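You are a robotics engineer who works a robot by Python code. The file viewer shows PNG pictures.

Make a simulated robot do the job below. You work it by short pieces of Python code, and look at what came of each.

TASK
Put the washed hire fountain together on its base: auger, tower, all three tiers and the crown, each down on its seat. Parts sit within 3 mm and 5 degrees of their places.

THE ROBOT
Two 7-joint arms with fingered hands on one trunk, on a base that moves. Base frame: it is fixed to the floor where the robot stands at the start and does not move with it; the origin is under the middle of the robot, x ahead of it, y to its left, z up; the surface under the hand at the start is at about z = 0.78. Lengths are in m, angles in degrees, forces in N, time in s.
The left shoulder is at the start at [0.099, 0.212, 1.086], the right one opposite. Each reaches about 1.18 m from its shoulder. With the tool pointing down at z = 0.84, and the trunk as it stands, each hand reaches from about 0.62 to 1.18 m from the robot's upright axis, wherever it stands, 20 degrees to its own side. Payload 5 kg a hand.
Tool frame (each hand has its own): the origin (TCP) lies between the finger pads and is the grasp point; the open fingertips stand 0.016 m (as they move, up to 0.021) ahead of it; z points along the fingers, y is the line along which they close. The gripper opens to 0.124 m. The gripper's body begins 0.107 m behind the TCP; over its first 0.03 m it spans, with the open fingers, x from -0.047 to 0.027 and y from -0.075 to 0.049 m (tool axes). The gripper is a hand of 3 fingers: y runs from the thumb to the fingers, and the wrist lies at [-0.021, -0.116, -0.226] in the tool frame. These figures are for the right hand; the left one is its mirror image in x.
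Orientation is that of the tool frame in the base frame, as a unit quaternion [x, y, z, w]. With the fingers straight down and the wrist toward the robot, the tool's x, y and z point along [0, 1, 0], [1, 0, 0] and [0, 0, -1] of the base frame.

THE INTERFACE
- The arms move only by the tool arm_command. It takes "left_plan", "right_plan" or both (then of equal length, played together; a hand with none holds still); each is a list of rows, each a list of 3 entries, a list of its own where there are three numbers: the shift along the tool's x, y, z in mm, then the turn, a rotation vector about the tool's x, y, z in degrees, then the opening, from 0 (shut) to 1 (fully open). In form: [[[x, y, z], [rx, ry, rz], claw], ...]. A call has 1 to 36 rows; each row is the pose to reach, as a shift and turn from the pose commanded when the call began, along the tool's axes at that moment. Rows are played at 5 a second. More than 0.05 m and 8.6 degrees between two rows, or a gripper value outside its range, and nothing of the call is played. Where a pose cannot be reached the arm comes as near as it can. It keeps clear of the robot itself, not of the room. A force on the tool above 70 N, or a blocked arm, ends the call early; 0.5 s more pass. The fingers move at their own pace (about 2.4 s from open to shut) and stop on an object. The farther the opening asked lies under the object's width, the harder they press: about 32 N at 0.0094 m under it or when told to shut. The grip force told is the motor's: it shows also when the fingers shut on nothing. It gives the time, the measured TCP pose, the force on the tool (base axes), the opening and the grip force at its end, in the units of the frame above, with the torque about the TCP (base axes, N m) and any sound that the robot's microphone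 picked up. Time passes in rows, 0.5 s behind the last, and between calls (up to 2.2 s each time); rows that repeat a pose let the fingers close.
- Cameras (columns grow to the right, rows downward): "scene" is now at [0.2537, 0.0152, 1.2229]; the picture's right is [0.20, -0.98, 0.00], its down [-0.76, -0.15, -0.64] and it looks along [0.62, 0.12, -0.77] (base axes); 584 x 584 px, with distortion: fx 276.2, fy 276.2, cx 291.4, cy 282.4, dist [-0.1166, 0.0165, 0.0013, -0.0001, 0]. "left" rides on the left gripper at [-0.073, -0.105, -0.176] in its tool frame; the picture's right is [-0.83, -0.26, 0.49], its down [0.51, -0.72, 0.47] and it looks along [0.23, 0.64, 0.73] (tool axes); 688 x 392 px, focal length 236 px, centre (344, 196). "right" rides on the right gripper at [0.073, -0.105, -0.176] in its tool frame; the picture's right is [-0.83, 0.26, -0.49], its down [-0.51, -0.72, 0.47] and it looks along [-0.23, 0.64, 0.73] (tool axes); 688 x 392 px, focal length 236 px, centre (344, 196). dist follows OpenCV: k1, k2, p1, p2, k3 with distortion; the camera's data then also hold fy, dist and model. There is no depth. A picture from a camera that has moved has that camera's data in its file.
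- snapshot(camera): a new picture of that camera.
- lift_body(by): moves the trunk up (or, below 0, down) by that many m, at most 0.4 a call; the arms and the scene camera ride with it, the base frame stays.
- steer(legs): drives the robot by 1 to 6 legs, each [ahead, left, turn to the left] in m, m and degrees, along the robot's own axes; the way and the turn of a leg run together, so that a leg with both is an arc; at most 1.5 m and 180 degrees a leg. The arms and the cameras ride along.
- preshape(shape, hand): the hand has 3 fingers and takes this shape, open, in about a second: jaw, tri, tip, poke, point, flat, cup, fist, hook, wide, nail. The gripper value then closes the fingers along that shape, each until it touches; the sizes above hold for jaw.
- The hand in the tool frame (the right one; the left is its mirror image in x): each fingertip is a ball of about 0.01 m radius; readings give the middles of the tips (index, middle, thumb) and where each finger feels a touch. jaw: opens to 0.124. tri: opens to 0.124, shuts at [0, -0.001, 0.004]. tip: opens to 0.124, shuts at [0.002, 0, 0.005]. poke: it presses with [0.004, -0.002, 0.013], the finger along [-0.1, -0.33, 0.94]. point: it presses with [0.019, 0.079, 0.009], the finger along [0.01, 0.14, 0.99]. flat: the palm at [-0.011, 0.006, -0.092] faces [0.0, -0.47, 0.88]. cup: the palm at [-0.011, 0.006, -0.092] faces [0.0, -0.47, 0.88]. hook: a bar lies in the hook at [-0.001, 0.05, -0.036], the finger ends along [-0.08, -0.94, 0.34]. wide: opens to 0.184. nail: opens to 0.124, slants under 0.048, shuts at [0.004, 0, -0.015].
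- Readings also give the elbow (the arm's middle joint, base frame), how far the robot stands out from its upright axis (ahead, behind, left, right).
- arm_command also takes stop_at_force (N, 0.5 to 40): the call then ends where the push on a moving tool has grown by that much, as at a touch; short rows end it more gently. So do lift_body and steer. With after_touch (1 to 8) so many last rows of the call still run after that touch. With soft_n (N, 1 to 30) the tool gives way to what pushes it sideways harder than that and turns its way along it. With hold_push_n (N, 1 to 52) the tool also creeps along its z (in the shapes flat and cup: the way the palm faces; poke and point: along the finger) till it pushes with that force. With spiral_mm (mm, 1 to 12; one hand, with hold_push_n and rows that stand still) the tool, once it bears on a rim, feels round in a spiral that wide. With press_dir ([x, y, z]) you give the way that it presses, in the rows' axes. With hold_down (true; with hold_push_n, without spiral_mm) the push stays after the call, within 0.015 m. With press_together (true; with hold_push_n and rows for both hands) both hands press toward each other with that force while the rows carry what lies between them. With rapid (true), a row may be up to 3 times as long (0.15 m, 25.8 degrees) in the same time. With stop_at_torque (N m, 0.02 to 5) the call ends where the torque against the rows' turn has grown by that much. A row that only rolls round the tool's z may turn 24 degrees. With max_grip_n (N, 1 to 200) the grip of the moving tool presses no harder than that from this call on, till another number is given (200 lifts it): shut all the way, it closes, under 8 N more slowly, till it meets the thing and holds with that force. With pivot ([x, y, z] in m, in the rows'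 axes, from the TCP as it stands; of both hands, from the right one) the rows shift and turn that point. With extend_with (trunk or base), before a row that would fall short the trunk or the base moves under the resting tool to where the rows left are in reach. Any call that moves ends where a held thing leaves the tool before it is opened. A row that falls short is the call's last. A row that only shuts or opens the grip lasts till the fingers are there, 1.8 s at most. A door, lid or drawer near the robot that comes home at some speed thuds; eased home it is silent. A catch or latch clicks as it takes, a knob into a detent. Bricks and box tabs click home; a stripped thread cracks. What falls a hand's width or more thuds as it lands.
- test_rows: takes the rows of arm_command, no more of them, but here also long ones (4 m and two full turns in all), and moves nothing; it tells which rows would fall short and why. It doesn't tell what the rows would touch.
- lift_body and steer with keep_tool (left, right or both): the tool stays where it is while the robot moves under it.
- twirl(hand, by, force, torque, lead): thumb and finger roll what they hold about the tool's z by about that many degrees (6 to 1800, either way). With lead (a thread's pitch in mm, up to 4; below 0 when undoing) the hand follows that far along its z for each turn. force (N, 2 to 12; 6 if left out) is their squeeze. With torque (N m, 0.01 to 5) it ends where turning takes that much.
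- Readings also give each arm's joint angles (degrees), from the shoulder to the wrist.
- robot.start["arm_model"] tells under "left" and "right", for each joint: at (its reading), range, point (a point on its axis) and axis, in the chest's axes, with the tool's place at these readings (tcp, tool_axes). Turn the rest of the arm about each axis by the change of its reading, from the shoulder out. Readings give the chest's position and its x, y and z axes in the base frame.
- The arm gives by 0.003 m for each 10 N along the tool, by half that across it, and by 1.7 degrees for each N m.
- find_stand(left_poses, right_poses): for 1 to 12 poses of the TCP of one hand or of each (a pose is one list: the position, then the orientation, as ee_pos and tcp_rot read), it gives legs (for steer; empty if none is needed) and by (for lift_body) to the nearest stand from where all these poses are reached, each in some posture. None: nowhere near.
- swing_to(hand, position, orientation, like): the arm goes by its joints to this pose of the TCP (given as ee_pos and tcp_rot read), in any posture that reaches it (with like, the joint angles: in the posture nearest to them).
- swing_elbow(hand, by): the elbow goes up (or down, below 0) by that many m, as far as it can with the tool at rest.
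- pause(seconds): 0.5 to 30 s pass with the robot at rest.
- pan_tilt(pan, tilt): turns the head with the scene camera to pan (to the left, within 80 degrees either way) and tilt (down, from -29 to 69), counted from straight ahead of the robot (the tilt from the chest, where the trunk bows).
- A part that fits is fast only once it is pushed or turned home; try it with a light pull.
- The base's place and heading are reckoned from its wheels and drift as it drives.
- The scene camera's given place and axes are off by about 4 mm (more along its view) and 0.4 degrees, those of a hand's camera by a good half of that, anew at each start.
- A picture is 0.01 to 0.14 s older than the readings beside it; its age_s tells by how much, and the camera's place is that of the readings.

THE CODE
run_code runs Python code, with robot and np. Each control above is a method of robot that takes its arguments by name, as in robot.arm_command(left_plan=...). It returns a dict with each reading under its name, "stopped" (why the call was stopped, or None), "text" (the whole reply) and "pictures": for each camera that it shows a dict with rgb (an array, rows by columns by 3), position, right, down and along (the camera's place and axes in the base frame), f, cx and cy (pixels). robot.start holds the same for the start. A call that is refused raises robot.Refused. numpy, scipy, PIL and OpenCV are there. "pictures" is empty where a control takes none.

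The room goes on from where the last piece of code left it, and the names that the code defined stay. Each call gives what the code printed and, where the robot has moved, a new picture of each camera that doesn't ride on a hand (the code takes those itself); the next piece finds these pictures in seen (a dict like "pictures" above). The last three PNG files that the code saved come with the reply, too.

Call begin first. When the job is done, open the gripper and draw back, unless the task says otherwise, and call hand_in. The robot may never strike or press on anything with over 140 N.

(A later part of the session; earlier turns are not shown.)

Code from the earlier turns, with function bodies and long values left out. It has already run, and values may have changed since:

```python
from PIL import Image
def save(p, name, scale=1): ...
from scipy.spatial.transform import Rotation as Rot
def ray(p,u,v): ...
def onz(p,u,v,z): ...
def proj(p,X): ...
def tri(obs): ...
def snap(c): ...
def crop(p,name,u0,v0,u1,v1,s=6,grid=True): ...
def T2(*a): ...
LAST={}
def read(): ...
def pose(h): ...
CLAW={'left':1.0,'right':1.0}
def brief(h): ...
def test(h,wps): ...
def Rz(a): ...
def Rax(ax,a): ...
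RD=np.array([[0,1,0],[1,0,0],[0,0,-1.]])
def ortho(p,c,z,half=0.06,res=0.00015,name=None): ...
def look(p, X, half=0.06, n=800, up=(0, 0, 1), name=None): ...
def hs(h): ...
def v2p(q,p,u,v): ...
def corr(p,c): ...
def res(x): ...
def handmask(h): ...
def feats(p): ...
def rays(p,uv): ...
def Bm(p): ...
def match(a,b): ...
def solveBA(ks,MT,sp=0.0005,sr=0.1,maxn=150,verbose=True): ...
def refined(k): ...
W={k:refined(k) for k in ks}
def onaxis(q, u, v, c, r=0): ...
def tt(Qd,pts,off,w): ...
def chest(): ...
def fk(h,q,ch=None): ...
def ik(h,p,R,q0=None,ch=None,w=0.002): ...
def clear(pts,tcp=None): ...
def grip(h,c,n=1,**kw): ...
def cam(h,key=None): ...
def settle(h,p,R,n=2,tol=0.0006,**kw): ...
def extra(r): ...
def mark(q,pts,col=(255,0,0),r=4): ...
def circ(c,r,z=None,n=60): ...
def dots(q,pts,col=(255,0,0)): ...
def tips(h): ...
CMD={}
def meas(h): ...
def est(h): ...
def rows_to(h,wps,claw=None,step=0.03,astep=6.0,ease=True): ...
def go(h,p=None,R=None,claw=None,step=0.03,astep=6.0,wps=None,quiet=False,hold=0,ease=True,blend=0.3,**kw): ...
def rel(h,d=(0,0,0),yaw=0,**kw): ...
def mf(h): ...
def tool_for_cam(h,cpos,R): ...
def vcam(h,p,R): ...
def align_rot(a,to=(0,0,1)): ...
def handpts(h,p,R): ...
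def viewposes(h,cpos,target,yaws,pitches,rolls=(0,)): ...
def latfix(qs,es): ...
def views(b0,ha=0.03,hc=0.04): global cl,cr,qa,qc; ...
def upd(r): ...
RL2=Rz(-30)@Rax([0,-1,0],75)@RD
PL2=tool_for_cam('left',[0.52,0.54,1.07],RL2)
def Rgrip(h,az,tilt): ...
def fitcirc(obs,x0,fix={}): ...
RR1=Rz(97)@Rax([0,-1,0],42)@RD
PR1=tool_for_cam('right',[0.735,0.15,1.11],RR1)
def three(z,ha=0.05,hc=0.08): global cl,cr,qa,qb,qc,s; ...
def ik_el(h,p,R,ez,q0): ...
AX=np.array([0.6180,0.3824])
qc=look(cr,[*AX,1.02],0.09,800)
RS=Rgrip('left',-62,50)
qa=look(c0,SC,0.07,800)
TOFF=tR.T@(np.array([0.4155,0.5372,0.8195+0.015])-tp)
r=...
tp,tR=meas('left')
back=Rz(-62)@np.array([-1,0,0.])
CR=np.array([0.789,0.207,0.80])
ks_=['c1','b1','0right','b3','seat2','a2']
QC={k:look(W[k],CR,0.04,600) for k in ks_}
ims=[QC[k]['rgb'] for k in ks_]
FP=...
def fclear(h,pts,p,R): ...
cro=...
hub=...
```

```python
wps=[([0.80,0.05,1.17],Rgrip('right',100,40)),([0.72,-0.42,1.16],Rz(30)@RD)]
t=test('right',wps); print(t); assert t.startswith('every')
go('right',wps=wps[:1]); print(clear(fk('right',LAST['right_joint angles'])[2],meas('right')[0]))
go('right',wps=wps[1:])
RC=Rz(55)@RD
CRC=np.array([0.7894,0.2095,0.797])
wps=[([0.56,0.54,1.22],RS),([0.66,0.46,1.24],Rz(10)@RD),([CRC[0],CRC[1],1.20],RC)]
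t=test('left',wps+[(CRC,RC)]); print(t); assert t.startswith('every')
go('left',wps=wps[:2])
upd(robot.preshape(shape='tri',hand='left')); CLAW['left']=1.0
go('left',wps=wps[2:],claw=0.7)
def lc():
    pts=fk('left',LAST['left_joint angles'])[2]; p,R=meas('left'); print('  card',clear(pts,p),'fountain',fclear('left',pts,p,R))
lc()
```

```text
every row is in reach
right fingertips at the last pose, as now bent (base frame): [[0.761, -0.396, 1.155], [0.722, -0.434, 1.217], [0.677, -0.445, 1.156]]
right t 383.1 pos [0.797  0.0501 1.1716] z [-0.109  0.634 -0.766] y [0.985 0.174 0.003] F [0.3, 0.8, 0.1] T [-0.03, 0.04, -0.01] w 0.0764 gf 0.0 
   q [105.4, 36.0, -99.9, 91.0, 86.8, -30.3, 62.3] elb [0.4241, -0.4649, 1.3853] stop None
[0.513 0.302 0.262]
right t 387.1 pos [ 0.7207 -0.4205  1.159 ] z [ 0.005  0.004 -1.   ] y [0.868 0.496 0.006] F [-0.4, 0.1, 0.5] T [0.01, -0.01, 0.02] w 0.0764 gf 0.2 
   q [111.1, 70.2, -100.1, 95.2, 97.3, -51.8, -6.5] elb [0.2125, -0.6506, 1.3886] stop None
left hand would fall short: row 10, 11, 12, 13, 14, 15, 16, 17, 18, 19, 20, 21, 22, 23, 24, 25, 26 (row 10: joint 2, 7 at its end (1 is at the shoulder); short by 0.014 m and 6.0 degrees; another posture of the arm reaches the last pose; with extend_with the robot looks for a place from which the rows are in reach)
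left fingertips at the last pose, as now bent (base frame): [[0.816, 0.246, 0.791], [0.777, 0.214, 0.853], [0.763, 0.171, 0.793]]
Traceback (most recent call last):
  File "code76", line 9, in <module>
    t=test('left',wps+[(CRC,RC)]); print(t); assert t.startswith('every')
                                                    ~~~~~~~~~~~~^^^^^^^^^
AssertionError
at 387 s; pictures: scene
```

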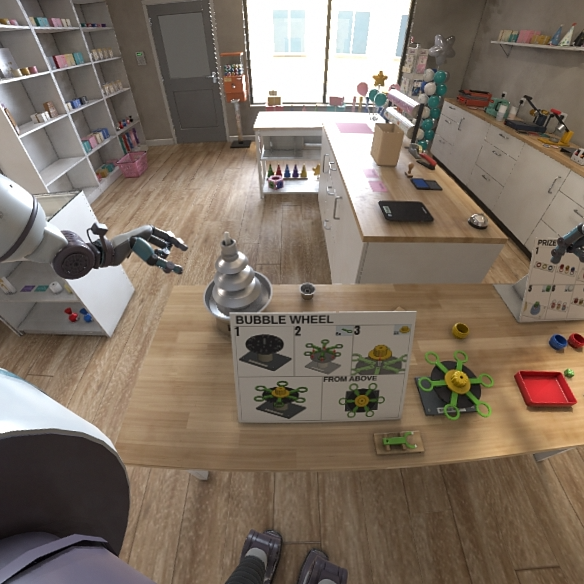

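```python
t=test('left',[([0.52,0.66,1.22],RS)]); print(t); assert t.startswith('every')
go('left',[0.52,0.66,1.22],RS)
pe=np.array([0.64,0.64,1.25])
q_,e,pts=ik_el('left',pe,RD,1.32,[70,75,-40,105,70,-75,30]); print(q_.round(0),e,pts[3])
r=upd(robot.swing_to(hand='left',position=list(pe),orientation=list(Rot.from_matrix(RD).as_quat()),like=list(map(float,q_)))); CMD.pop('left',None); brief('left'); extra(r)
upd(robot.preshape(shape='tri',hand='left')); CLAW['left']=1.0
wps=[([0.74,0.40,1.24],Rz(25)@RD),([CRC[0],CRC[1],1.20],RC)]
t=test('left',wps+[(CRC,RC)]); print(t)
```

```text
every row is in reach
left fingertips at the last pose, as now bent (base frame): [[0.563, 0.677, 1.217], [0.494, 0.703, 1.247], [0.481, 0.635, 1.219]]
left t 389.8 pos [0.52   0.6617 1.2206] z [ 0.36  -0.678 -0.641] y [0.883 0.469 0.001] F [-0.8, 0.9, -0.6] T [-0.01, 0.06, 0.01] w 0.071 gf 0.1 
   q [-0.5, 135.1, -49.5, 101.2, 65.5, 45.4, 110.4] elb [0.1059, 0.5725, 1.6736] stop None
[ 56.  80. -24.  93.  79. -74.   7.] 2.575238760816716e-13 [0.1097 0.6803 1.32  ]
left t 394.1 pos [0.6403 0.6393 1.2503] z [ 0.    -0.003 -1.   ] y [1. 0. 0.] F [0.4, -0.5, 0.2] T [0.01, -0.01, 0.0] w 0.0711 gf 0.0 
   q [54.8, 79.8, -22.7, 93.0, 78.9, -75.1, 7.1] elb [0.1092, 0.6805, 1.3153] stop None
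every row is in reach
left fingertips at the last pose, as now bent (base frame): [[0.839, 0.262, 0.792], [0.816, 0.271, 0.791], [0.748, 0.153, 0.794]]
at 395 s; pictures: scene
```

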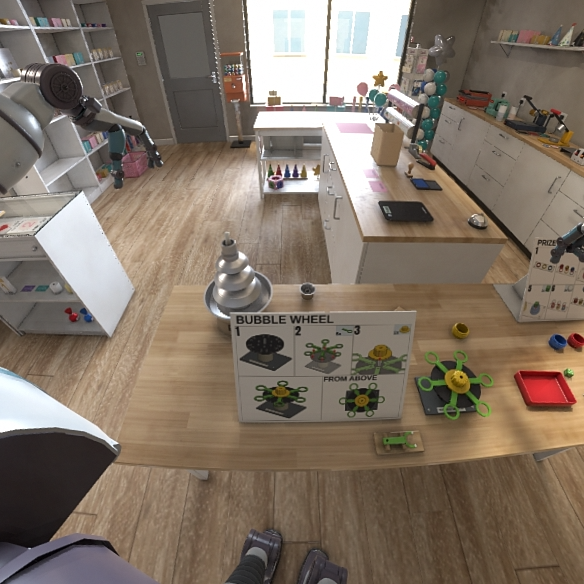

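```python
def lc():
    pts=fk('left',LAST['left_joint angles'])[2]; p,R=meas('left'); a=clear(pts,p); b=fclear('left',pts,p,R); print('  card',a,'fountain',b); return min(a.min(),b[0])
r=upd(robot.swing_elbow(hand='left',by=0.15)); brief('left'); extra(r)
go('left',wps=wps,claw=0.72); lc()
r=upd(robot.swing_elbow(hand='left',by=0.12)); brief('left'); extra(r); lc()
for z in (1.1,1.0):
    go('left',[CRC[0],CRC[1],z],RC,step=0.02)
    if lc()<0.14: break
```

```text
left t 400.6 pos [0.6423 0.6386 1.2622] z [ 0.018 -0.001 -1.   ] y [ 1.    -0.003  0.018] F [-0.4, -0.4, 9.2] T [0.1, 0.12, 0.01] w 0.1235 gf 0.1 
   q [151.4, 83.5, -132.4, 92.9, 90.3, -60.8, 8.5] elb [0.0854, 0.6839, 1.4172] stop None
   >> left hand out of reach, approached as far as the arm can: row 1
left t 405.0 pos [0.7867 0.2117 1.1867] z [-0.018  0.002 -1.   ] y [ 0.571  0.821 -0.009] F [0.0, -0.3, -0.2] T [0.01, 0.01, 0.01] w 0.0895 gf 0.1 
   q [124.7, 32.2, -119.2, 91.2, 75.8, -87.6, 111.5] elb [0.414, 0.4409, 1.52] stop None
  card [0.449 0.405 0.321] fountain (np.float64(0.354), np.float64(0.243))
left t 406.5 pos [0.7872 0.2116 1.1851] z [-0.02   0.002 -1.   ] y [ 0.571  0.821 -0.01 ] F [-0.2, 0.1, 0.5] T [0.0, 0.02, 0.0] w 0.0895 gf 0.2 
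   q [138.4, 20.3, -144.6, 90.9, 92.8, -68.5, 113.3] elb [0.396, 0.3574, 1.6224] stop None
  card [0.5   0.404 0.321] fountain (np.float64(0.386), np.float64(0.243))
left t 408.4 pos [0.7888 0.2103 1.0982] z [-0.003  0.003 -1.   ] y [0.572 0.82  0.001] F [-0.3, 0.1, 0.1] T [0.03, -0.01, 0.0] w 0.0895 gf 0.0 
   q [123.7, 28.1, -130.1, 91.4, 75.7, -77.3, 118.6] elb [0.426, 0.4134, 1.5136] stop None
  card [0.441 0.329 0.285] fountain (np.float64(0.304), np.float64(0.214))
left t 410.3 pos [0.7896 0.2079 1.0003] z [-0.003  0.003 -1.   ] y [0.571 0.821 0.001] F [0.2, 0.9, 0.0] T [0.01, 0.02, 0.02] w 0.0895 gf 0.0 
   q [112.4, 29.1, -125.1, 89.0, 66.4, -77.8, 121.7] elb [0.445, 0.4191, 1.4298] stop None
  card [0.381 0.253 0.242] fountain (np.float64(0.227), np.float64(0.171))
at 410 s; pictures: scene
```

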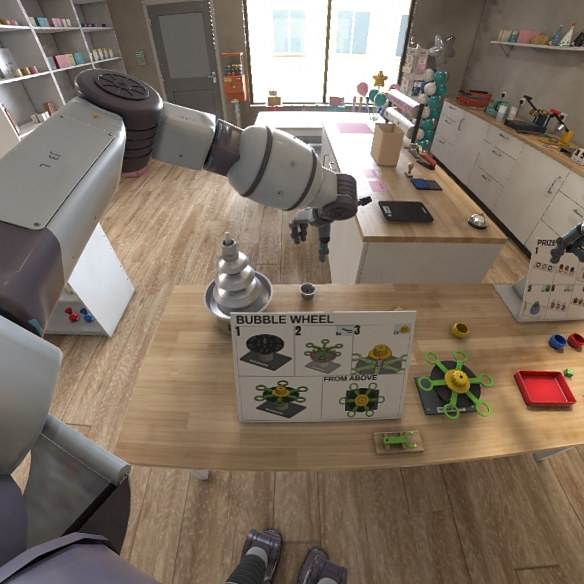

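```python
for z in (0.92,0.85):
    go('left',[CRC[0],CRC[1],z],RC,step=0.015,hold=2)
    if lc()<0.125: break
c=cam('left'); s=cam('scene')
qa=look(c,CRC+[0,0,0.02],0.07,800); qb=look(s,[0.68,0.25,1.0],0.35,800)
dots(qa,circ(CRC,0.0291,0.8135)); mark(qa,tips('left'),(0,255,0))
Image.fromarray(np.hstack([qa['rgb'],qb['rgb']])).save('a.png'); print(tips('left'))
```

```text
left t 412.5 pos [0.7918 0.2066 0.9199] z [-0.002 -0.006 -1.   ] y [ 0.572  0.82  -0.006] F [-0.7, -0.2, -0.4] T [-0.01, 0.02, 0.03] w 0.0895 gf 0.1 
   q [104.0, 28.5, -123.0, 84.9, 60.6, -75.7, 123.3] elb [0.4541, 0.4127, 1.3693] stop None
  card [0.331 0.208 0.209] fountain (np.float64(0.173), np.float64(0.148))
left t 414.4 pos [0.7901 0.2093 0.8506] z [ 0.005 -0.004 -1.   ] y [ 0.574  0.819 -0.   ] F [0.1, 0.7, -0.6] T [0.01, -0.02, -0.02] w 0.0895 gf 0.0 
   q [98.3, 26.5, -123.8, 80.4, 57.0, -72.4, 125.5] elb [0.4563, 0.3989, 1.3255] stop None
  card [0.29  0.174 0.188] fountain (np.float64(0.141), np.float64(0.135))
[[0.831  0.2466 0.846 ]
 [0.8115 0.2605 0.845 ]
 [0.7579 0.1642 0.8463]]
at 414 s; pictures: scene, a.png
```

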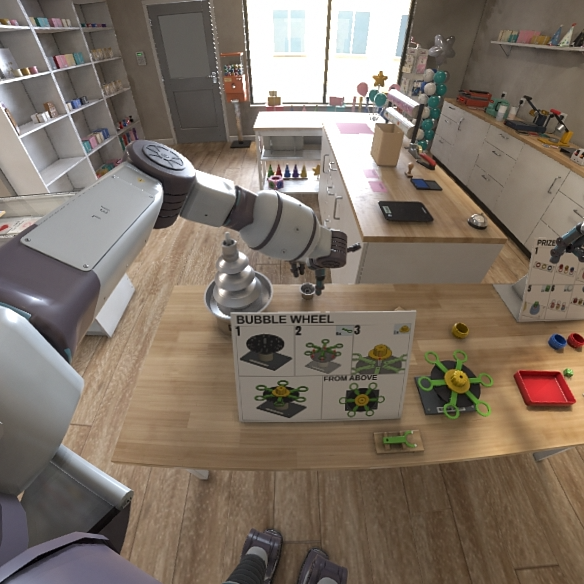

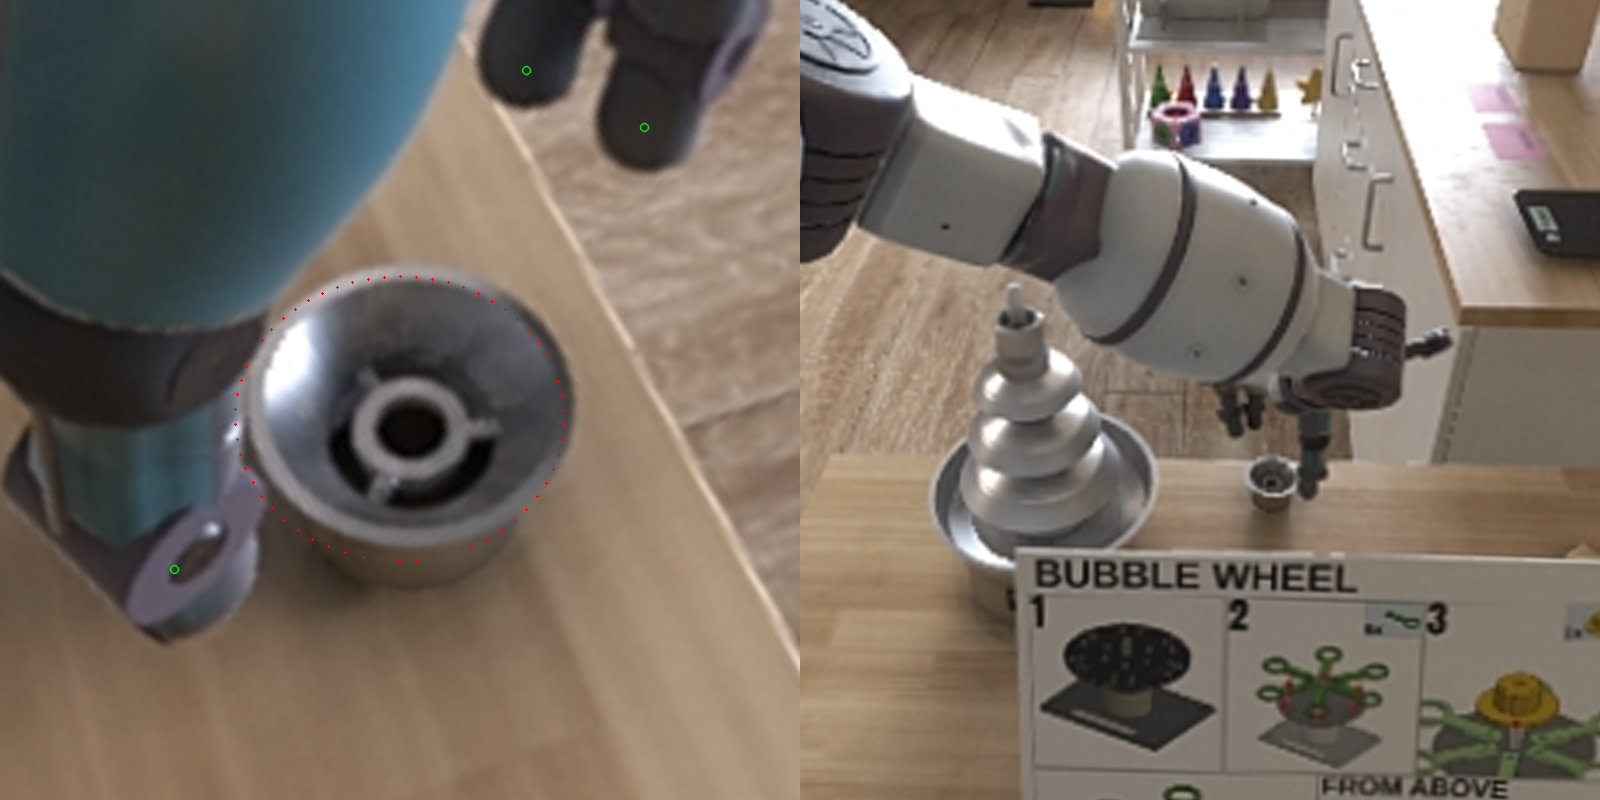

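```python
r=upd(robot.swing_elbow(hand='left',by=0.05)); brief('left'); extra(r); lc()
CMD.pop('left',None)
tgt=np.array([0.7910,0.2115,0.7975])
go('left',[tgt[0],tgt[1],0.825],RC,step=0.008,hold=1,stop_at_force=3); lc()
go('left',tgt,RC,step=0.005,hold=2,stop_at_force=3); lc(); print(tips('left'))
grip('left',0.5,2)
grip('left',0.0,8,max_grip_n=9)
tp,tR=meas('left'); print([tp+tR@np.array(x) for x in LAST['left_touch'] if x is not None],mf('left'))
c0=cam('left')
rel('left',[0,0,0.02],step=0.004,hold=4); print(mf('left'))
c=cam('left')
CC=np.array([0.791,0.2115,0.80])
qa=look(c0,CC,0.06,800); qb=look(c,CC+[0,0,0.02],0.06,800)
dots(qa,circ(CC,0.0291,0.8135)); dots(qb,circ(CC,0.0291,0.8335)); dots(qa,circ(CC,0.0111,0.8035,30)); dots(qb,circ(CC,0.0111,0.8235,30))
Image.fromarray(np.hstack([qa['rgb'],qb['rgb']])).save('a.png')
```

```text
left t 415.6 pos [0.7901 0.2098 0.8505] z [ 0.005 -0.004 -1.   ] y [ 0.574  0.819 -0.   ] F [1.1, 0.1, -0.5] T [-0.01, 0.03, -0.01] w 0.0895 gf 0.0 
   q [105.5, 20.8, -137.9, 80.5, 65.7, -64.0, 130.5] elb [0.475, 0.3567, 1.3785] stop None
  card [0.324 0.179 0.188] fountain (np.float64(0.168), np.float64(0.134))
left t 417.7 pos [0.7899 0.2122 0.8256] z [ 0.004 -0.001 -1.   ] y [0.572 0.82  0.001] F [-0.8, 0.3, -0.4] T [-0.01, 0.02, -0.01] w 0.0895 gf 0.0 
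   q [97.9, 24.3, -127.7, 77.9, 58.3, -69.0, 127.0] elb [0.4627, 0.3798, 1.3192] stop None
  card [0.281 0.166 0.189] fountain (np.float64(0.138), np.float64(0.134))
left t 419.8 pos [0.79   0.2099 0.7968] z [-0.001  0.011 -1.   ] y [0.574 0.819 0.008] F [-0.3, 1.0, 0.2] T [-0.02, -0.02, -0.01] w 0.0895 gf 0.1 
   q [93.4, 24.5, -123.4, 75.3, 54.7, -70.4, 125.6] elb [0.4626, 0.3795, 1.2856] stop None
  card [0.249 0.15  0.191] fountain (np.float64(0.126), np.float64(0.139))
[[0.8309 0.2472 0.7925]
 [0.8114 0.2612 0.7918]
 [0.7578 0.1649 0.792 ]]
left claw 0.5 w 0.0623 gf 0.1 [[-0.012, 0.0417, 0.005], [0.0124, 0.041, 0.005], [-0.0001, -0.0414, 0.0035]] F [-0.1, -0.4, 0.1] None
   >> left_touch: [[-0.0089, 0.02, 0.0048], [0.0096, 0.019, 0.0049], [-0.0005, -0.0232, 0.0032]]
left claw 0.0 w 0.0356 gf 9.0 [[-0.0121, 0.0277, 0.0052], [0.0123, 0.0264, 0.0048], [0.0005, -0.0301, 0.0038]] F [-0.1, -0.3, 0.4] None
[array([0.8087, 0.2217, 0.7922]), array([0.793 , 0.2315, 0.7922]), array([0.7771, 0.1911, 0.7935])] [-0.05, -0.08, 0.01]
left t 426.1 pos [0.7913 0.2109 0.8175] z [ 0.002  0.008 -1.   ] y [0.574 0.819 0.008] F [-0.1, -0.1, -0.7] T [0.0, 0.02, -0.01] w 0.0354 gf 9.0 
   q [94.7, 25.6, -122.7, 77.2, 55.0, -71.8, 125.0] elb [0.4614, 0.3908, 1.2986] stop None
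   >> left_touch: [[-0.0095, 0.021, 0.0048], [0.0084, 0.019, 0.0046], [-0.0017, -0.0233, 0.0027]]
[-0.18, -0.46, -0.62]
at 426 s; pictures: scene, a.png
```

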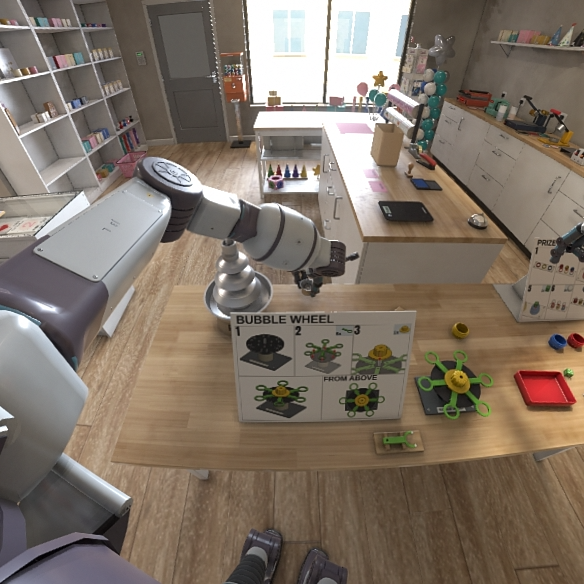

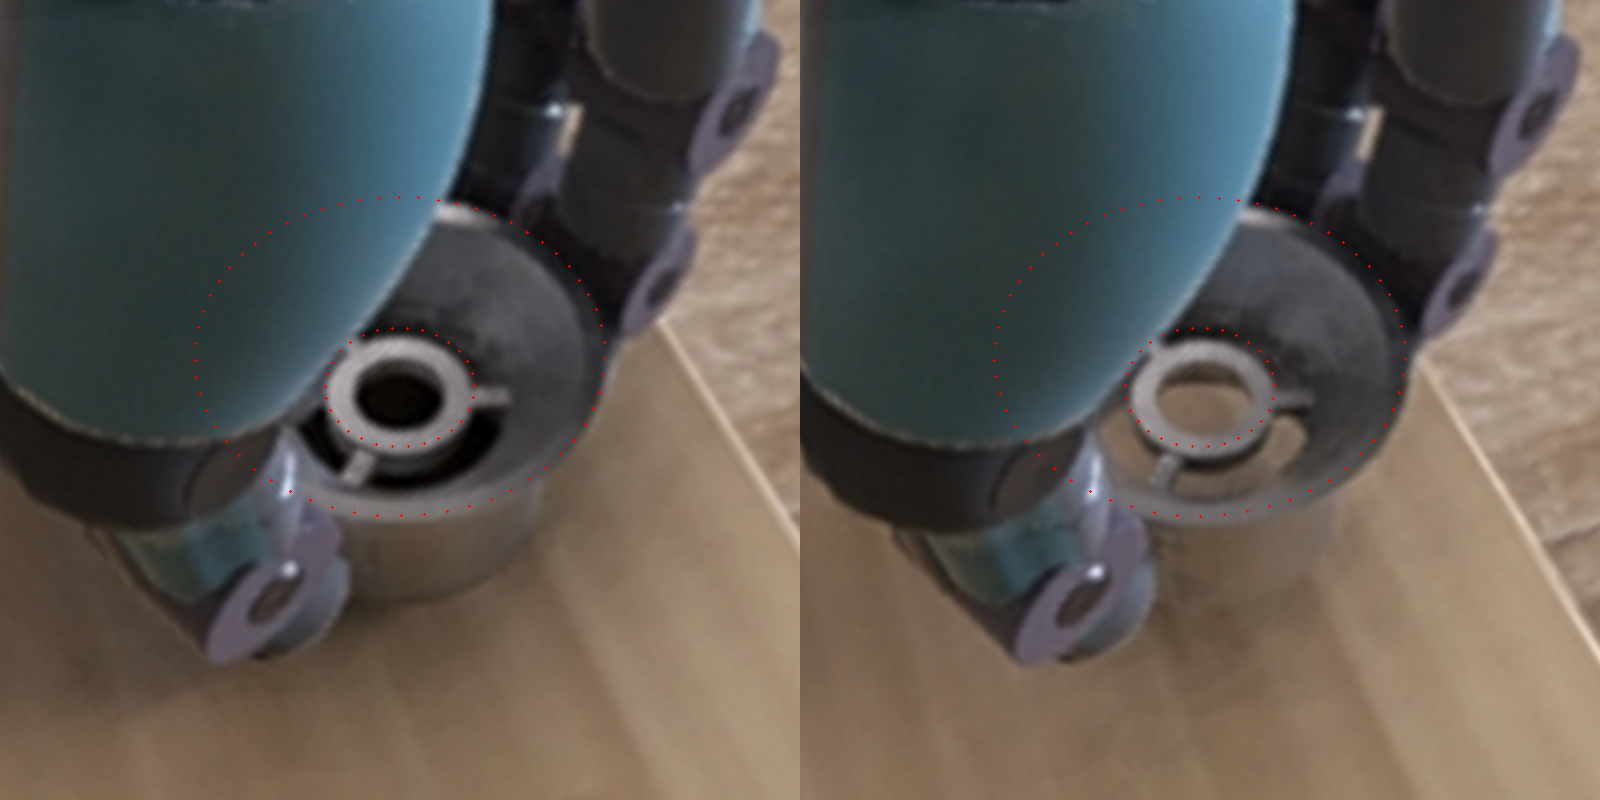

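```python
tp,tR=est('left')
COFF=tR.T@(np.array([0.7910,0.2110,0.80])-tp); print(COFF)   # crown bottom centre in the tool frame
go('left',[0.791,0.211,1.0],RC,step=0.015); lc()
go('left',[0.791,0.211,1.18],RC,step=0.02); lc()
RC2=Rz(-45)@tR
pov=np.array([*AX,1.15])-RC2@COFF
t=test('left',[(pov+[0,0,0.012],RC2),(pov-[0,0,0.08],RC2)]); print(t); assert t.startswith('every')
go('left',wps=[(pov+[0,0,0.012],RC2),(pov,RC2)],step=0.02,astep=4,hold=2); lc()
PR2=PR1+[0,0,0.015]
wps=[([0.80,-0.30,1.16],Rz(40)@RD),([0.83,0.10,1.15],Rz(65)@Rax([0,-1,0],20)@RD),(PR2,RR1)]
t=test('right',wps); print(t); assert t.startswith('every')
go('right',wps=wps[:2],step=0.035); print(clear(fk('right',LAST['right_joint angles'])[2]))
go('right',wps=wps[2:],hold=2); print(clear(fk('right',LAST['right_joint angles'])[2]))
three(1.14,0.05,0.05)
```

```text
[-0.0003  0.0001  0.0173]
left t 429.6 pos [0.7912 0.2115 0.9999] z [-0.006  0.006 -1.   ] y [0.572 0.82  0.001] F [0.6, -0.4, 0.0] T [0.02, 0.0, 0.04] w 0.0354 gf 9.0 
   q [108.5, 31.2, -119.1, 88.5, 63.0, -81.2, 119.2] elb [0.4423, 0.4332, 1.4045] stop None
   >> left_touch: [[-0.009, 0.0212, 0.0048], [0.0095, 0.0183, 0.0055], [-0.0008, -0.0228, 0.0028]]
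  card [0.367 0.256 0.246] fountain (np.float64(0.214), np.float64(0.17))
left t 432.3 pos [0.7923 0.2116 1.1806] z [-0.003  0.003 -1.   ] y [0.572 0.82  0.001] F [0.4, 0.2, -0.2] T [0.0, -0.01, 0.01] w 0.0354 gf 8.9 
   q [120.9, 33.5, -114.5, 91.1, 71.7, -89.9, 111.1] elb [0.4181, 0.4472, 1.4916] stop None
   >> left_touch: [[-0.0088, 0.0209, 0.0049], [0.0091, 0.0186, 0.0046], [-0.0007, -0.0228, 0.0031]]
  card [0.436 0.399 0.323] fountain (np.float64(0.34), np.float64(0.246))
every row is in reach
left fingertips at the last pose, as now bent (base frame): [[0.647, 0.375, 1.081], [0.642, 0.4, 1.081], [0.588, 0.377, 1.082]]
left t 436.0 pos [0.6183 0.3844 1.1659] z [ 0.002 -0.004 -1.   ] y [0.985 0.173 0.001] F [-0.3, 0.4, -0.5] T [-0.02, -0.02, -0.02] w 0.0354 gf 8.6 
   q [129.9, 75.3, -119.5, 121.4, 63.3, -65.3, 62.5] elb [0.1584, 0.6654, 1.4261] stop None
   >> left_touch: [[-0.0088, 0.0204, 0.0048], [0.0092, 0.0187, 0.0052], [-0.0009, -0.023, 0.0035]]
  card [0.508 0.354 0.226] fountain (np.float64(0.289), np.float64(0.076))
every row is in reach
right fingertips at the last pose, as now bent (base frame): [[0.776, 0.392, 1.092], [0.799, 0.314, 1.103], [0.785, 0.32, 1.028]]
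right t 440.7 pos [0.831  0.1015 1.1482] z [ 0.145  0.307 -0.941] y [0.399 0.852 0.339] F [-0.2, -0.9, -0.7] T [-0.02, 0.02, -0.01] w 0.0764 gf 0.0 
   q [96.4, 26.6, -87.9, 77.0, 107.4, -35.1, -25.8] elb [0.4621, -0.3967, 1.3305] stop None
   >> left_touch: [[-0.0088, 0.0209, 0.0052], [0.0088, 0.0188, 0.0053], [-0.0008, -0.0226, 0.003]]
[0.422 0.292]
right t 443.9 pos [0.78   0.3531 1.0638] z [-0.087  0.661 -0.745] y [-0.093  0.739  0.667] F [0.0, -0.3, -0.1] T [0.03, 0.04, -0.01] w 0.0764 gf 0.1 
   q [80.3, -7.2, -68.4, 32.4, 139.2, -59.9, -89.3] elb [0.4623, -0.1161, 1.2109] stop None
   >> left_touch: [[-0.0085, 0.0198, 0.0049], [0.0088, 0.0173, 0.0043], [-0.0024, -0.0224, 0.0029]]
[0.201 0.141]
at 444 s; pictures: scene, a.png
```

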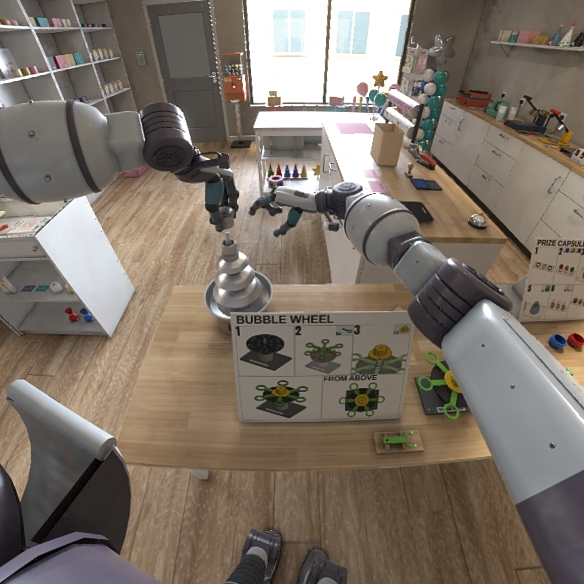

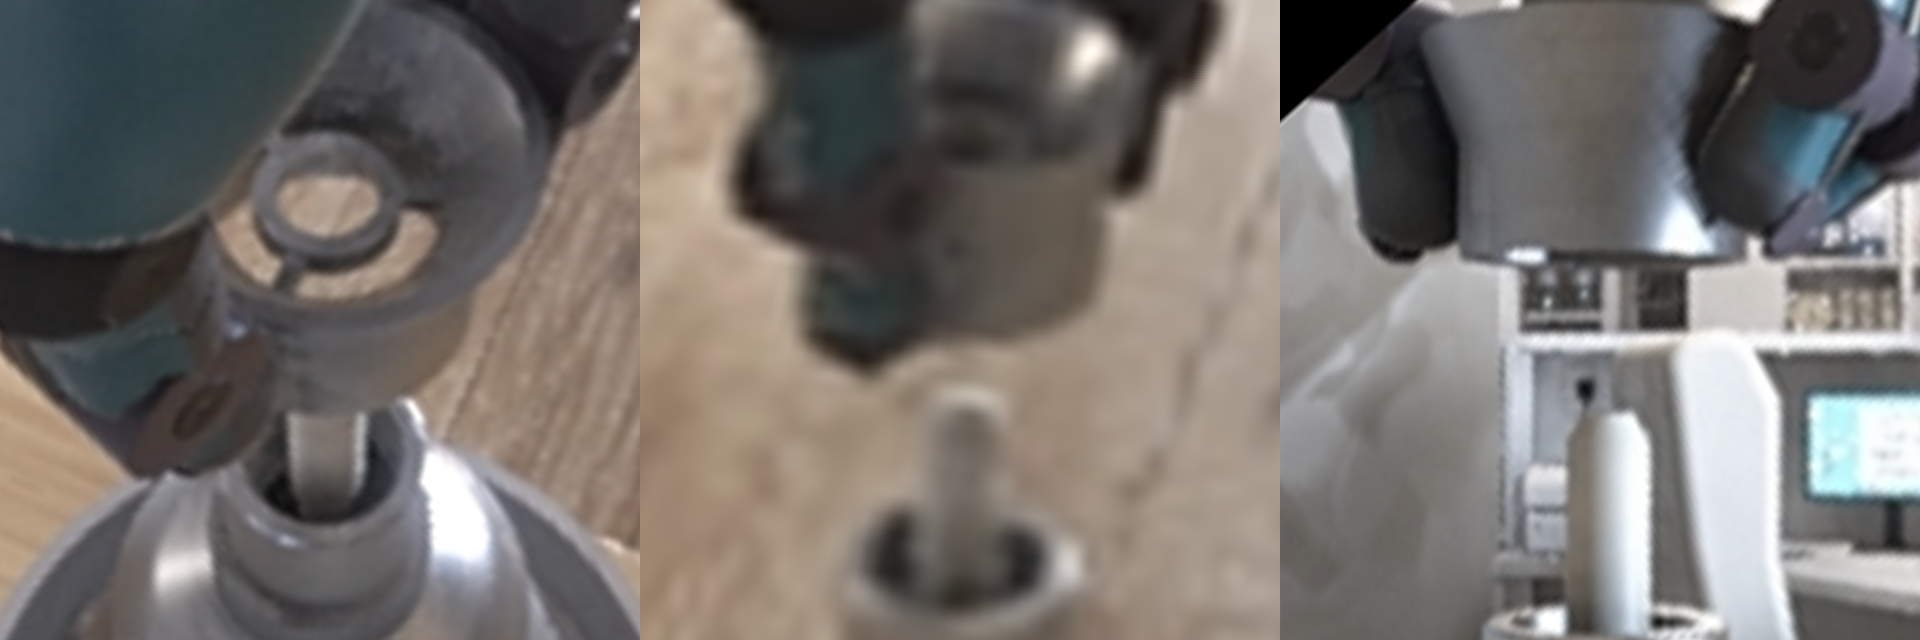

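```python
r=rel('left',latfix([qa,qc],[-0.0003,0.0006])+[0,0,-0.038],step=0.004,hold=3,stop_at_force=2.5); print(mf('left'))
three(1.12,0.04,0.05)
```

```text
left t 447.1 pos [0.6189 0.384  1.1289] z [ 0.002 -0.004 -1.   ] y [0.985 0.173 0.001] F [0.1, 0.2, -1.2] T [-0.03, -0.01, -0.02] w 0.0363 gf 8.7 
   q [126.0, 75.2, -120.0, 121.5, 59.2, -62.7, 65.0] elb [0.1629, 0.6651, 1.4127] stop None
   >> left_touch: [[-0.0091, 0.02, 0.0043], [0.0091, 0.0178, 0.0039], [-0.002, -0.0238, 0.0033]]
[0.22, 0.31, -0.52]
at 447 s; pictures: scene, a.png
```

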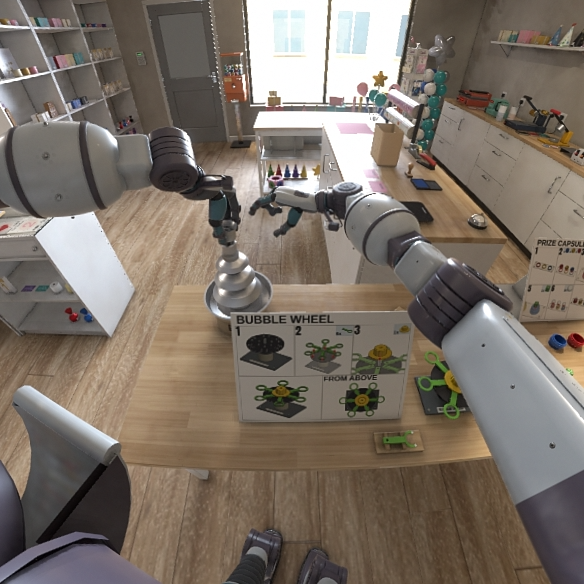

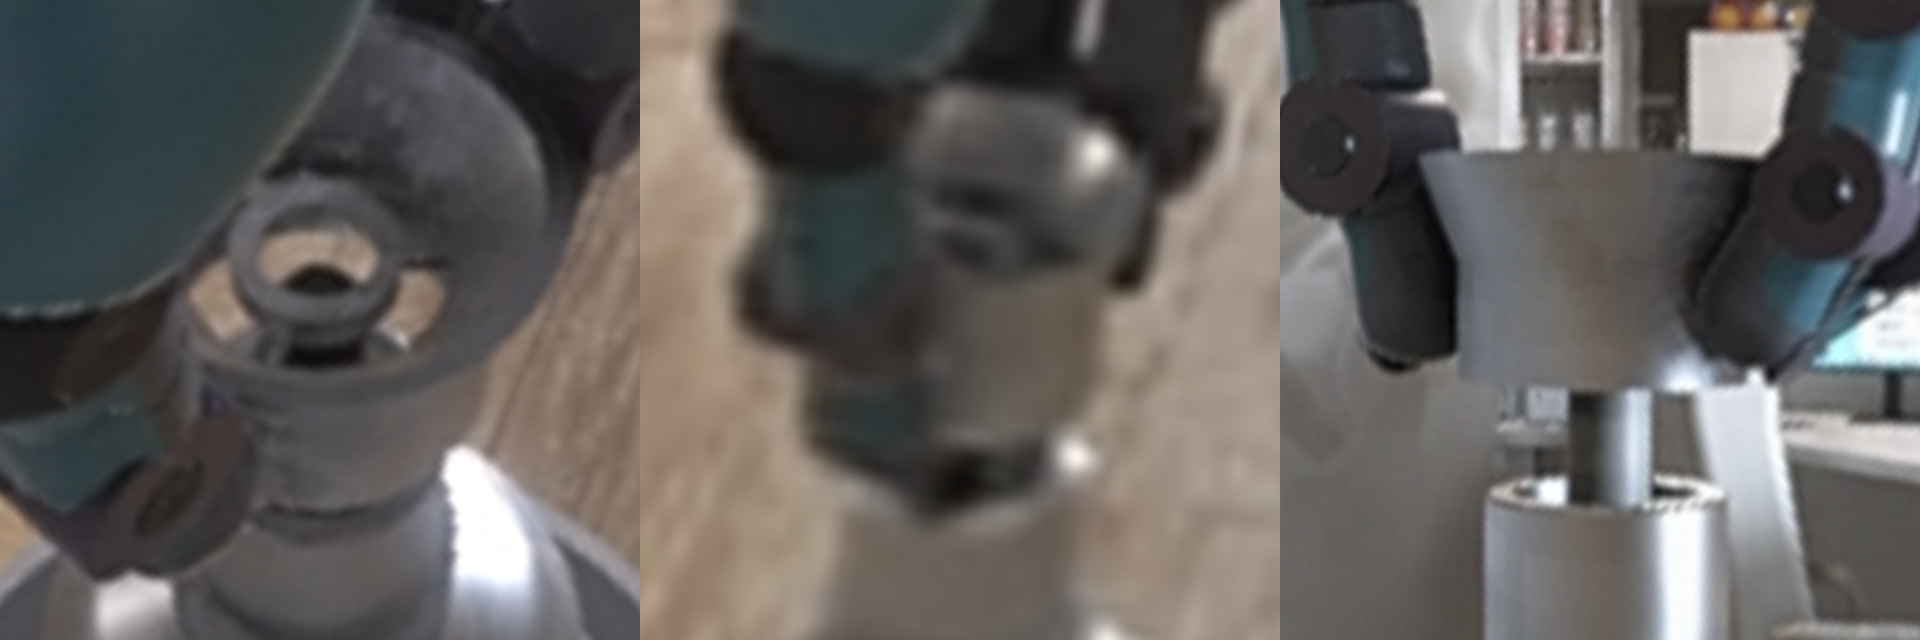

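```python
rel('left',latfix([qa,qc],[0.0005,0.0006])+[0,0,-0.001],hold=2)
r=rel('left',[0,0,-0.013],step=0.001,ease=False,hold=3,stop_at_force=3); print(mf('left'))
if r['stopped'] is None:
    r=rel('left',[0,0,-0.028],step=0.001,ease=False,hold=3,stop_at_force=3.5)
read(); print(mf('left'),meas('left')[0]); tp,tR=meas('left'); print(tp+tR@COFF)
three(1.09,0.04,0.05)
```

```text
left t 448.2 pos [0.6183 0.3836 1.1251] z [ 0.    -0.006 -1.   ] y [ 0.985  0.173 -0.   ] F [0.4, 0.5, 0.0] T [0.02, -0.02, -0.02] w 0.036 gf 9.1 
   q [126.7, 75.1, -121.0, 121.5, 59.1, -62.3, 65.2] elb [0.1663, 0.6633, 1.4134] stop None
   >> left_touch: [[-0.0095, 0.0207, 0.0052], [0.0088, 0.019, 0.0053], [-0.0008, -0.0225, 0.0036]]
left t 451.6 pos [0.6193 0.3859 1.1147] z [ 0.002 -0.004 -1.   ] y [0.985 0.173 0.001] F [0.1, -0.3, -0.4] T [0.01, -0.01, -0.05] w 0.0346 gf 9.5 
   q [125.4, 75.1, -121.1, 121.3, 57.9, -61.5, 65.8] elb [0.1645, 0.6642, 1.4082] stop None
   >> left_touch: [[-0.0082, 0.0205, 0.0054], [0.0089, 0.019, 0.0048], [-0.0009, -0.0245, 0.0008]]
[0.08, -0.01, -0.43]
left t 457.2 pos [0.6194 0.3846 1.0933] z [ 0.002 -0.004 -1.   ] y [0.985 0.173 0.001] F [0.5, -0.1, 1.0] T [-0.02, -0.04, -0.01] w 0.0348 gf 8.6 
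   q [125.2, 74.7, -123.5, 121.3, 55.5, -59.6, 67.7] elb [0.1704, 0.6646, 1.4103] stop stopped in row 25 (left hand): the force on the tool changed by as much as was asked; the commanded pose now lies on the row's line, as far along as the tool got
   >> left_touch: [[-0.009, 0.0217, 0.0053], [0.0087, 0.0188, 0.0056], [-0.0024, -0.0233, 0.0021]]
   >> stopped in row 25 (left hand): the force on the tool changed by as much as was asked; the commanded pose now lies on the row's line, as far along as the tool got
[-0.01, 0.21, 0.93] [0.6195 0.3846 1.0933]
[0.6197 0.3843 1.076 ]
at 458 s; pictures: scene, a.png
```

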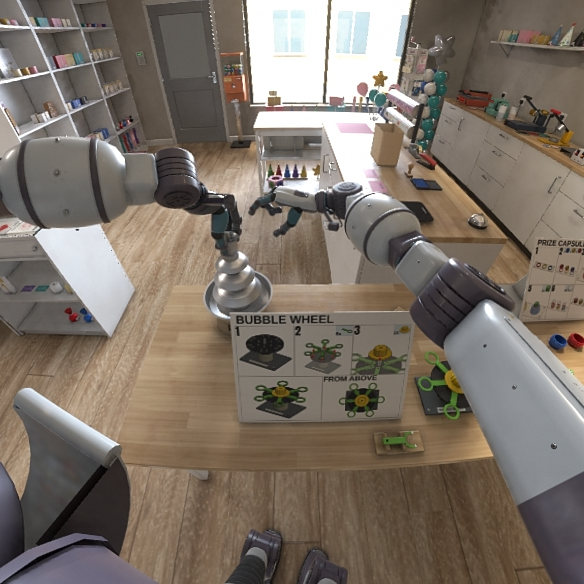

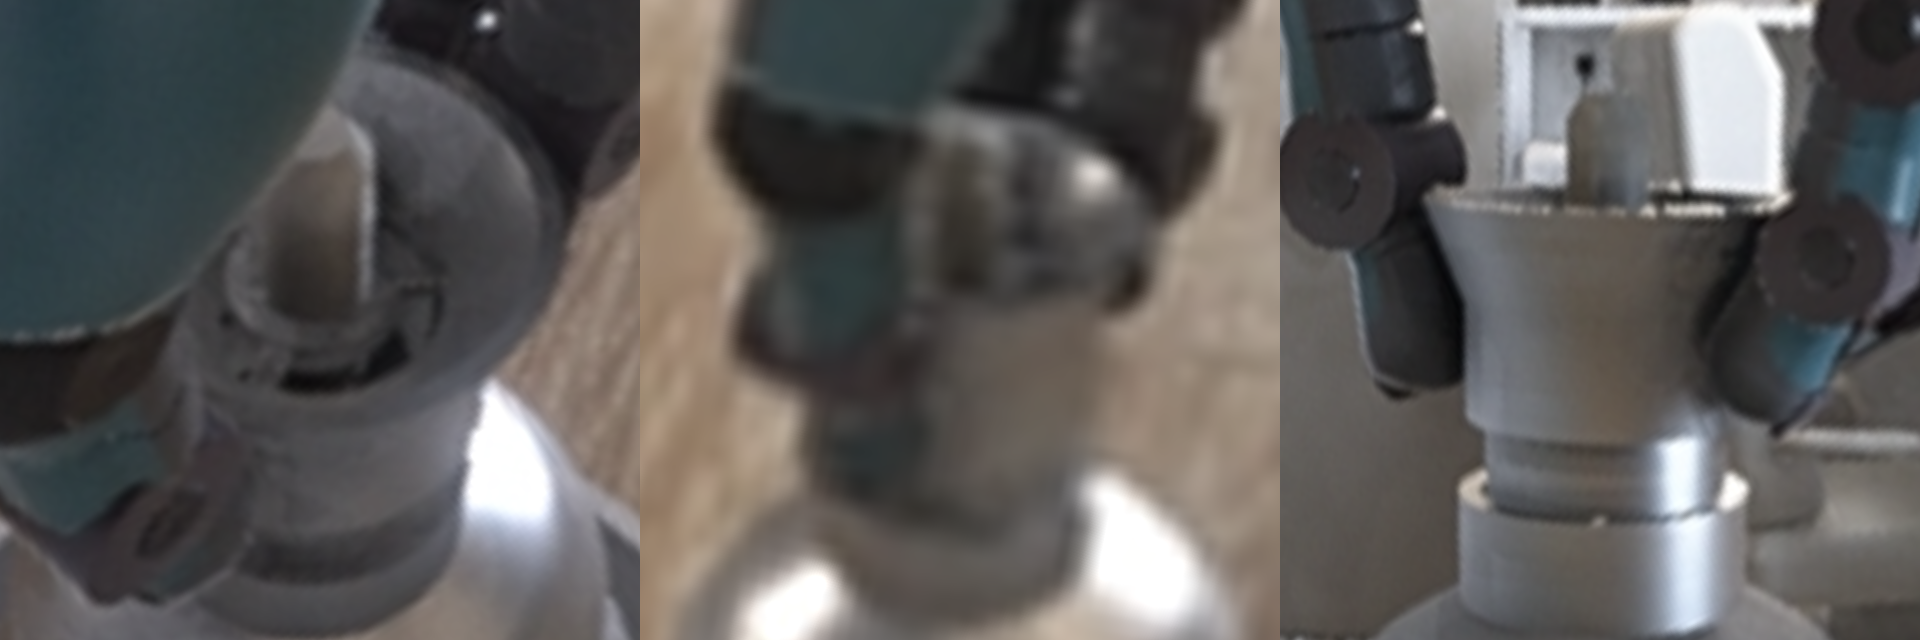

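```python
grip('left',0.5,2); grip('left',0.72,2)
rel('left',[0,0,0.09],step=0.01,hold=1,stop_at_force=4)
cl=cam('left','fin_top'); cr=cam('right','fin_r')
qa=look(cl,[*AX,1.10],0.04,900); qc=look(cr,[*AX,1.01],0.135,900)
Image.fromarray(np.hstack([qa['rgb'],qc['rgb']])).save('a.png')
wps=[([0.66,0.56,1.20],RD),(PL2+[0,0.02,0],RL2)]
t=test('left',wps); print(t); assert t.startswith('every')
```

```text
left claw 0.5 w 0.0593 gf 0.0 [[-0.0127, 0.041, 0.0049], [0.0122, 0.0416, 0.0052], [0.0001, -0.0417, 0.0032]] F [0.0, 0.1, -0.2] None
left claw 0.72 w 0.0913 gf 0.0 [[-0.0132, 0.0543, 0.0052], [0.012, 0.0536, 0.0051], [0.0003, -0.0546, 0.0036]] F [-0.4, -1.1, -0.6] None
left t 464.7 pos [0.62   0.384  1.1814] z [ 0.002 -0.004 -1.   ] y [0.985 0.173 0.001] F [0.4, 0.1, 0.4] T [0.0, -0.01, -0.04] w 0.0913 gf 0.0 
   q [130.9, 75.3, -118.4, 121.1, 64.9, -66.5, 61.4] elb [0.1589, 0.6639, 1.4288] stop None
every row is in reach
left fingertips at the last pose, as now bent (base frame): [[0.737, 0.503, 1.176], [0.75, 0.525, 1.176], [0.719, 0.529, 1.071]]
at 465 s; pictures: scene, a.png
```

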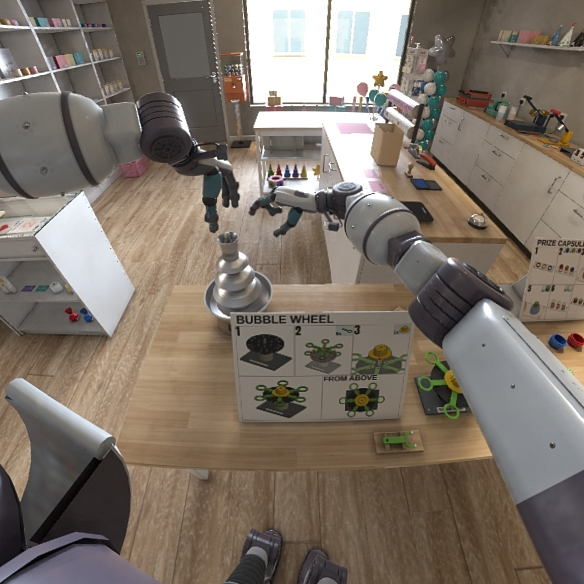

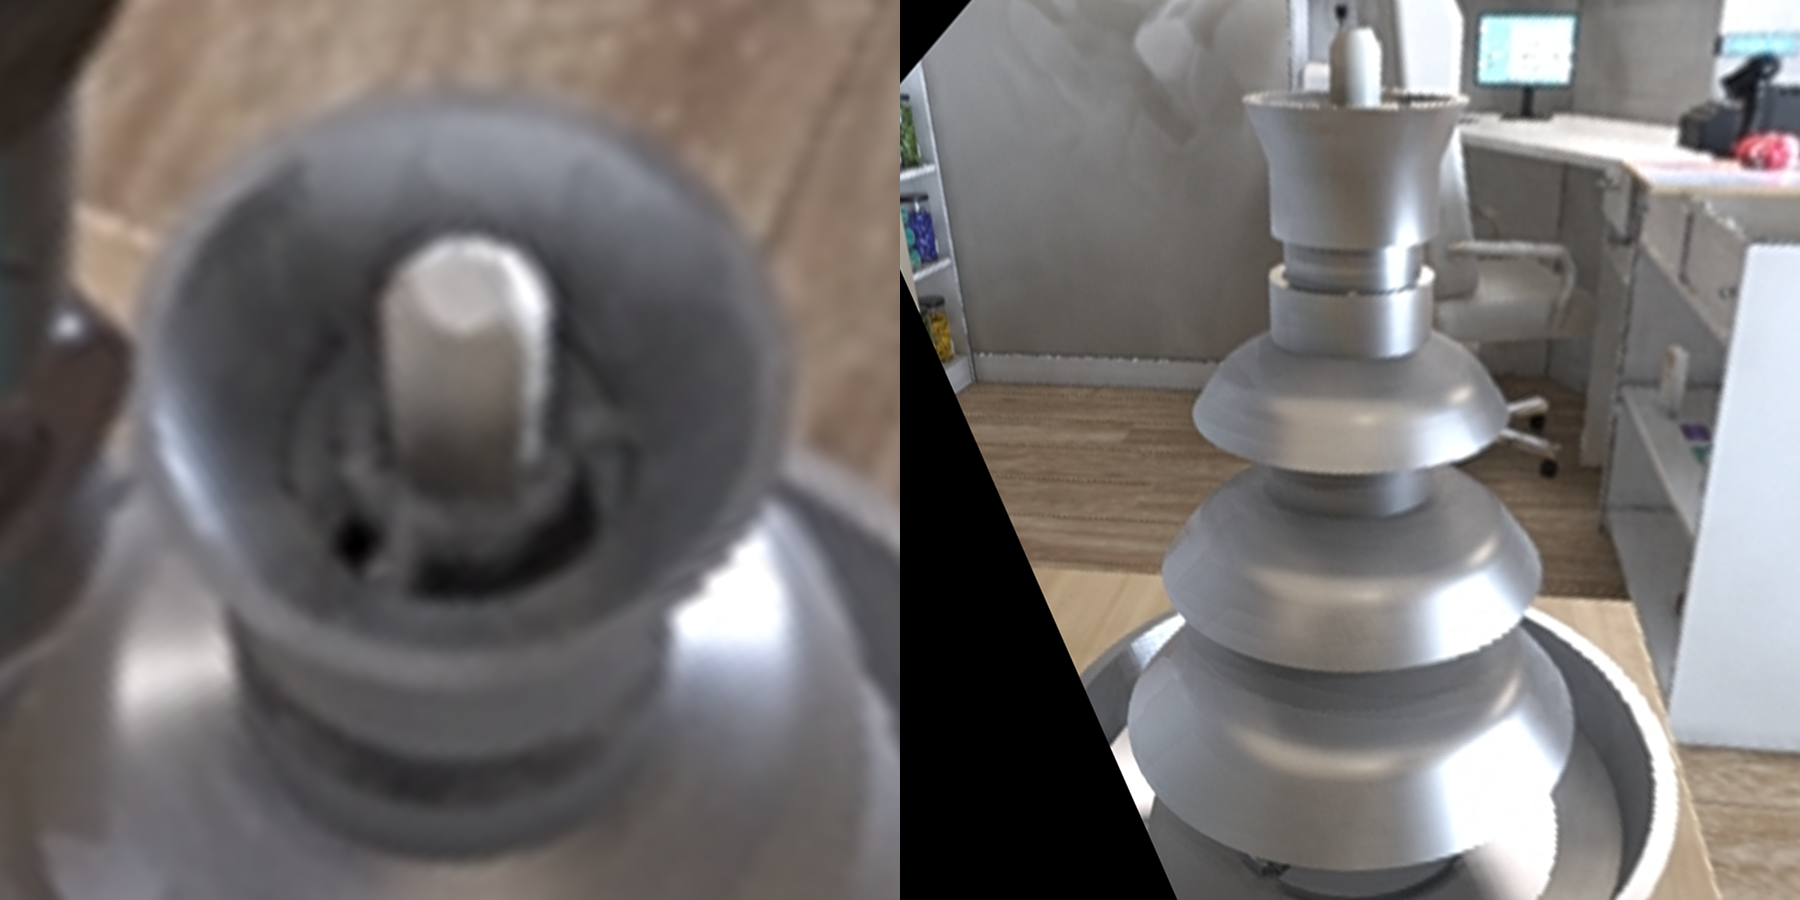

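```python
RL3=Rz(-30)@Rax([0,-1,0],58)@RD; PL3=tool_for_cam('left',[0.47,0.61,1.08],RL3); print(PL3,proj(vcam('left',PL3,RL3),[[*AX,0.88],[*AX,1.13]]))
wps=[([0.64,0.58,1.20],RD),(PL3,RL3)]
t=test('left',wps); print(t); assert t.startswith('every')
go('left',wps=wps,hold=2)
cl=cam('left','fin_l')
wps=[([0.83,0.10,1.16],Rz(65)@Rax([0,-1,0],20)@RD),([0.72,-0.38,1.20],Rz(20)@RD)]
t=test('right',wps); print(t); assert t.startswith('every')
go('right',wps=wps,step=0.035,claw=1.0)
qa=look(cl,[*AX,1.01],0.14,950); qc=look(cr,[*AX,1.01],0.14,950)
Image.fromarray(np.hstack([qa['rgb'],qc['rgb']])).save('b.png')
A3=AX+[0.0006,0.0008]
for q in (qa,qc):
    for z,r_ in [(0.9697-0.0502,0.074),(1.0179-0.0438,0.0593),(1.066-0.039,0.046),(1.066,0.0226),(1.0766,0.0222),(1.110,0.0291),(1.125,0.004)]: dots(q,circ(A3,r_,z,36))
Image.fromarray(np.hstack([qa['rgb'],qc['rgb']])).save('a.png')
```

```text
[0.6834 0.5707 1.0758] [[709.0298 352.6111]
 [506.6456  82.9973]]
every row is in reach
left fingertips at the last pose, as now bent (base frame): [[0.706, 0.542, 1.118], [0.719, 0.564, 1.118], [0.662, 0.583, 1.027]]
left t 474.4 pos [0.6851 0.5715 1.0747] z [ 0.738 -0.421 -0.527] y [ 0.455 -0.264  0.85 ] F [0.1, 0.2, 0.0] T [0.03, 0.01, -0.01] w 0.0914 gf 0.0 
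   q [21.7, 31.1, 32.3, 84.3, 105.8, -62.4, -70.3] elb [0.1277, 0.4734, 0.9757] stop None
every row is in reach
right fingertips at the last pose, as now bent (base frame): [[0.766, -0.364, 1.196], [0.722, -0.394, 1.258], [0.675, -0.398, 1.197]]
right t 480.3 pos [ 0.7216 -0.3792  1.2016] z [ 0.002  0.003 -1.   ] y [0.938 0.345 0.003] F [0.0, 0.2, 0.5] T [-0.02, -0.01, -0.02] w 0.1107 gf 0.0 
   q [133.0, 65.4, -123.3, 100.2, 93.8, -47.6, 13.7] elb [0.221, -0.6322, 1.4642] stop None
at 481 s; pictures: scene, b.png, a.png
```

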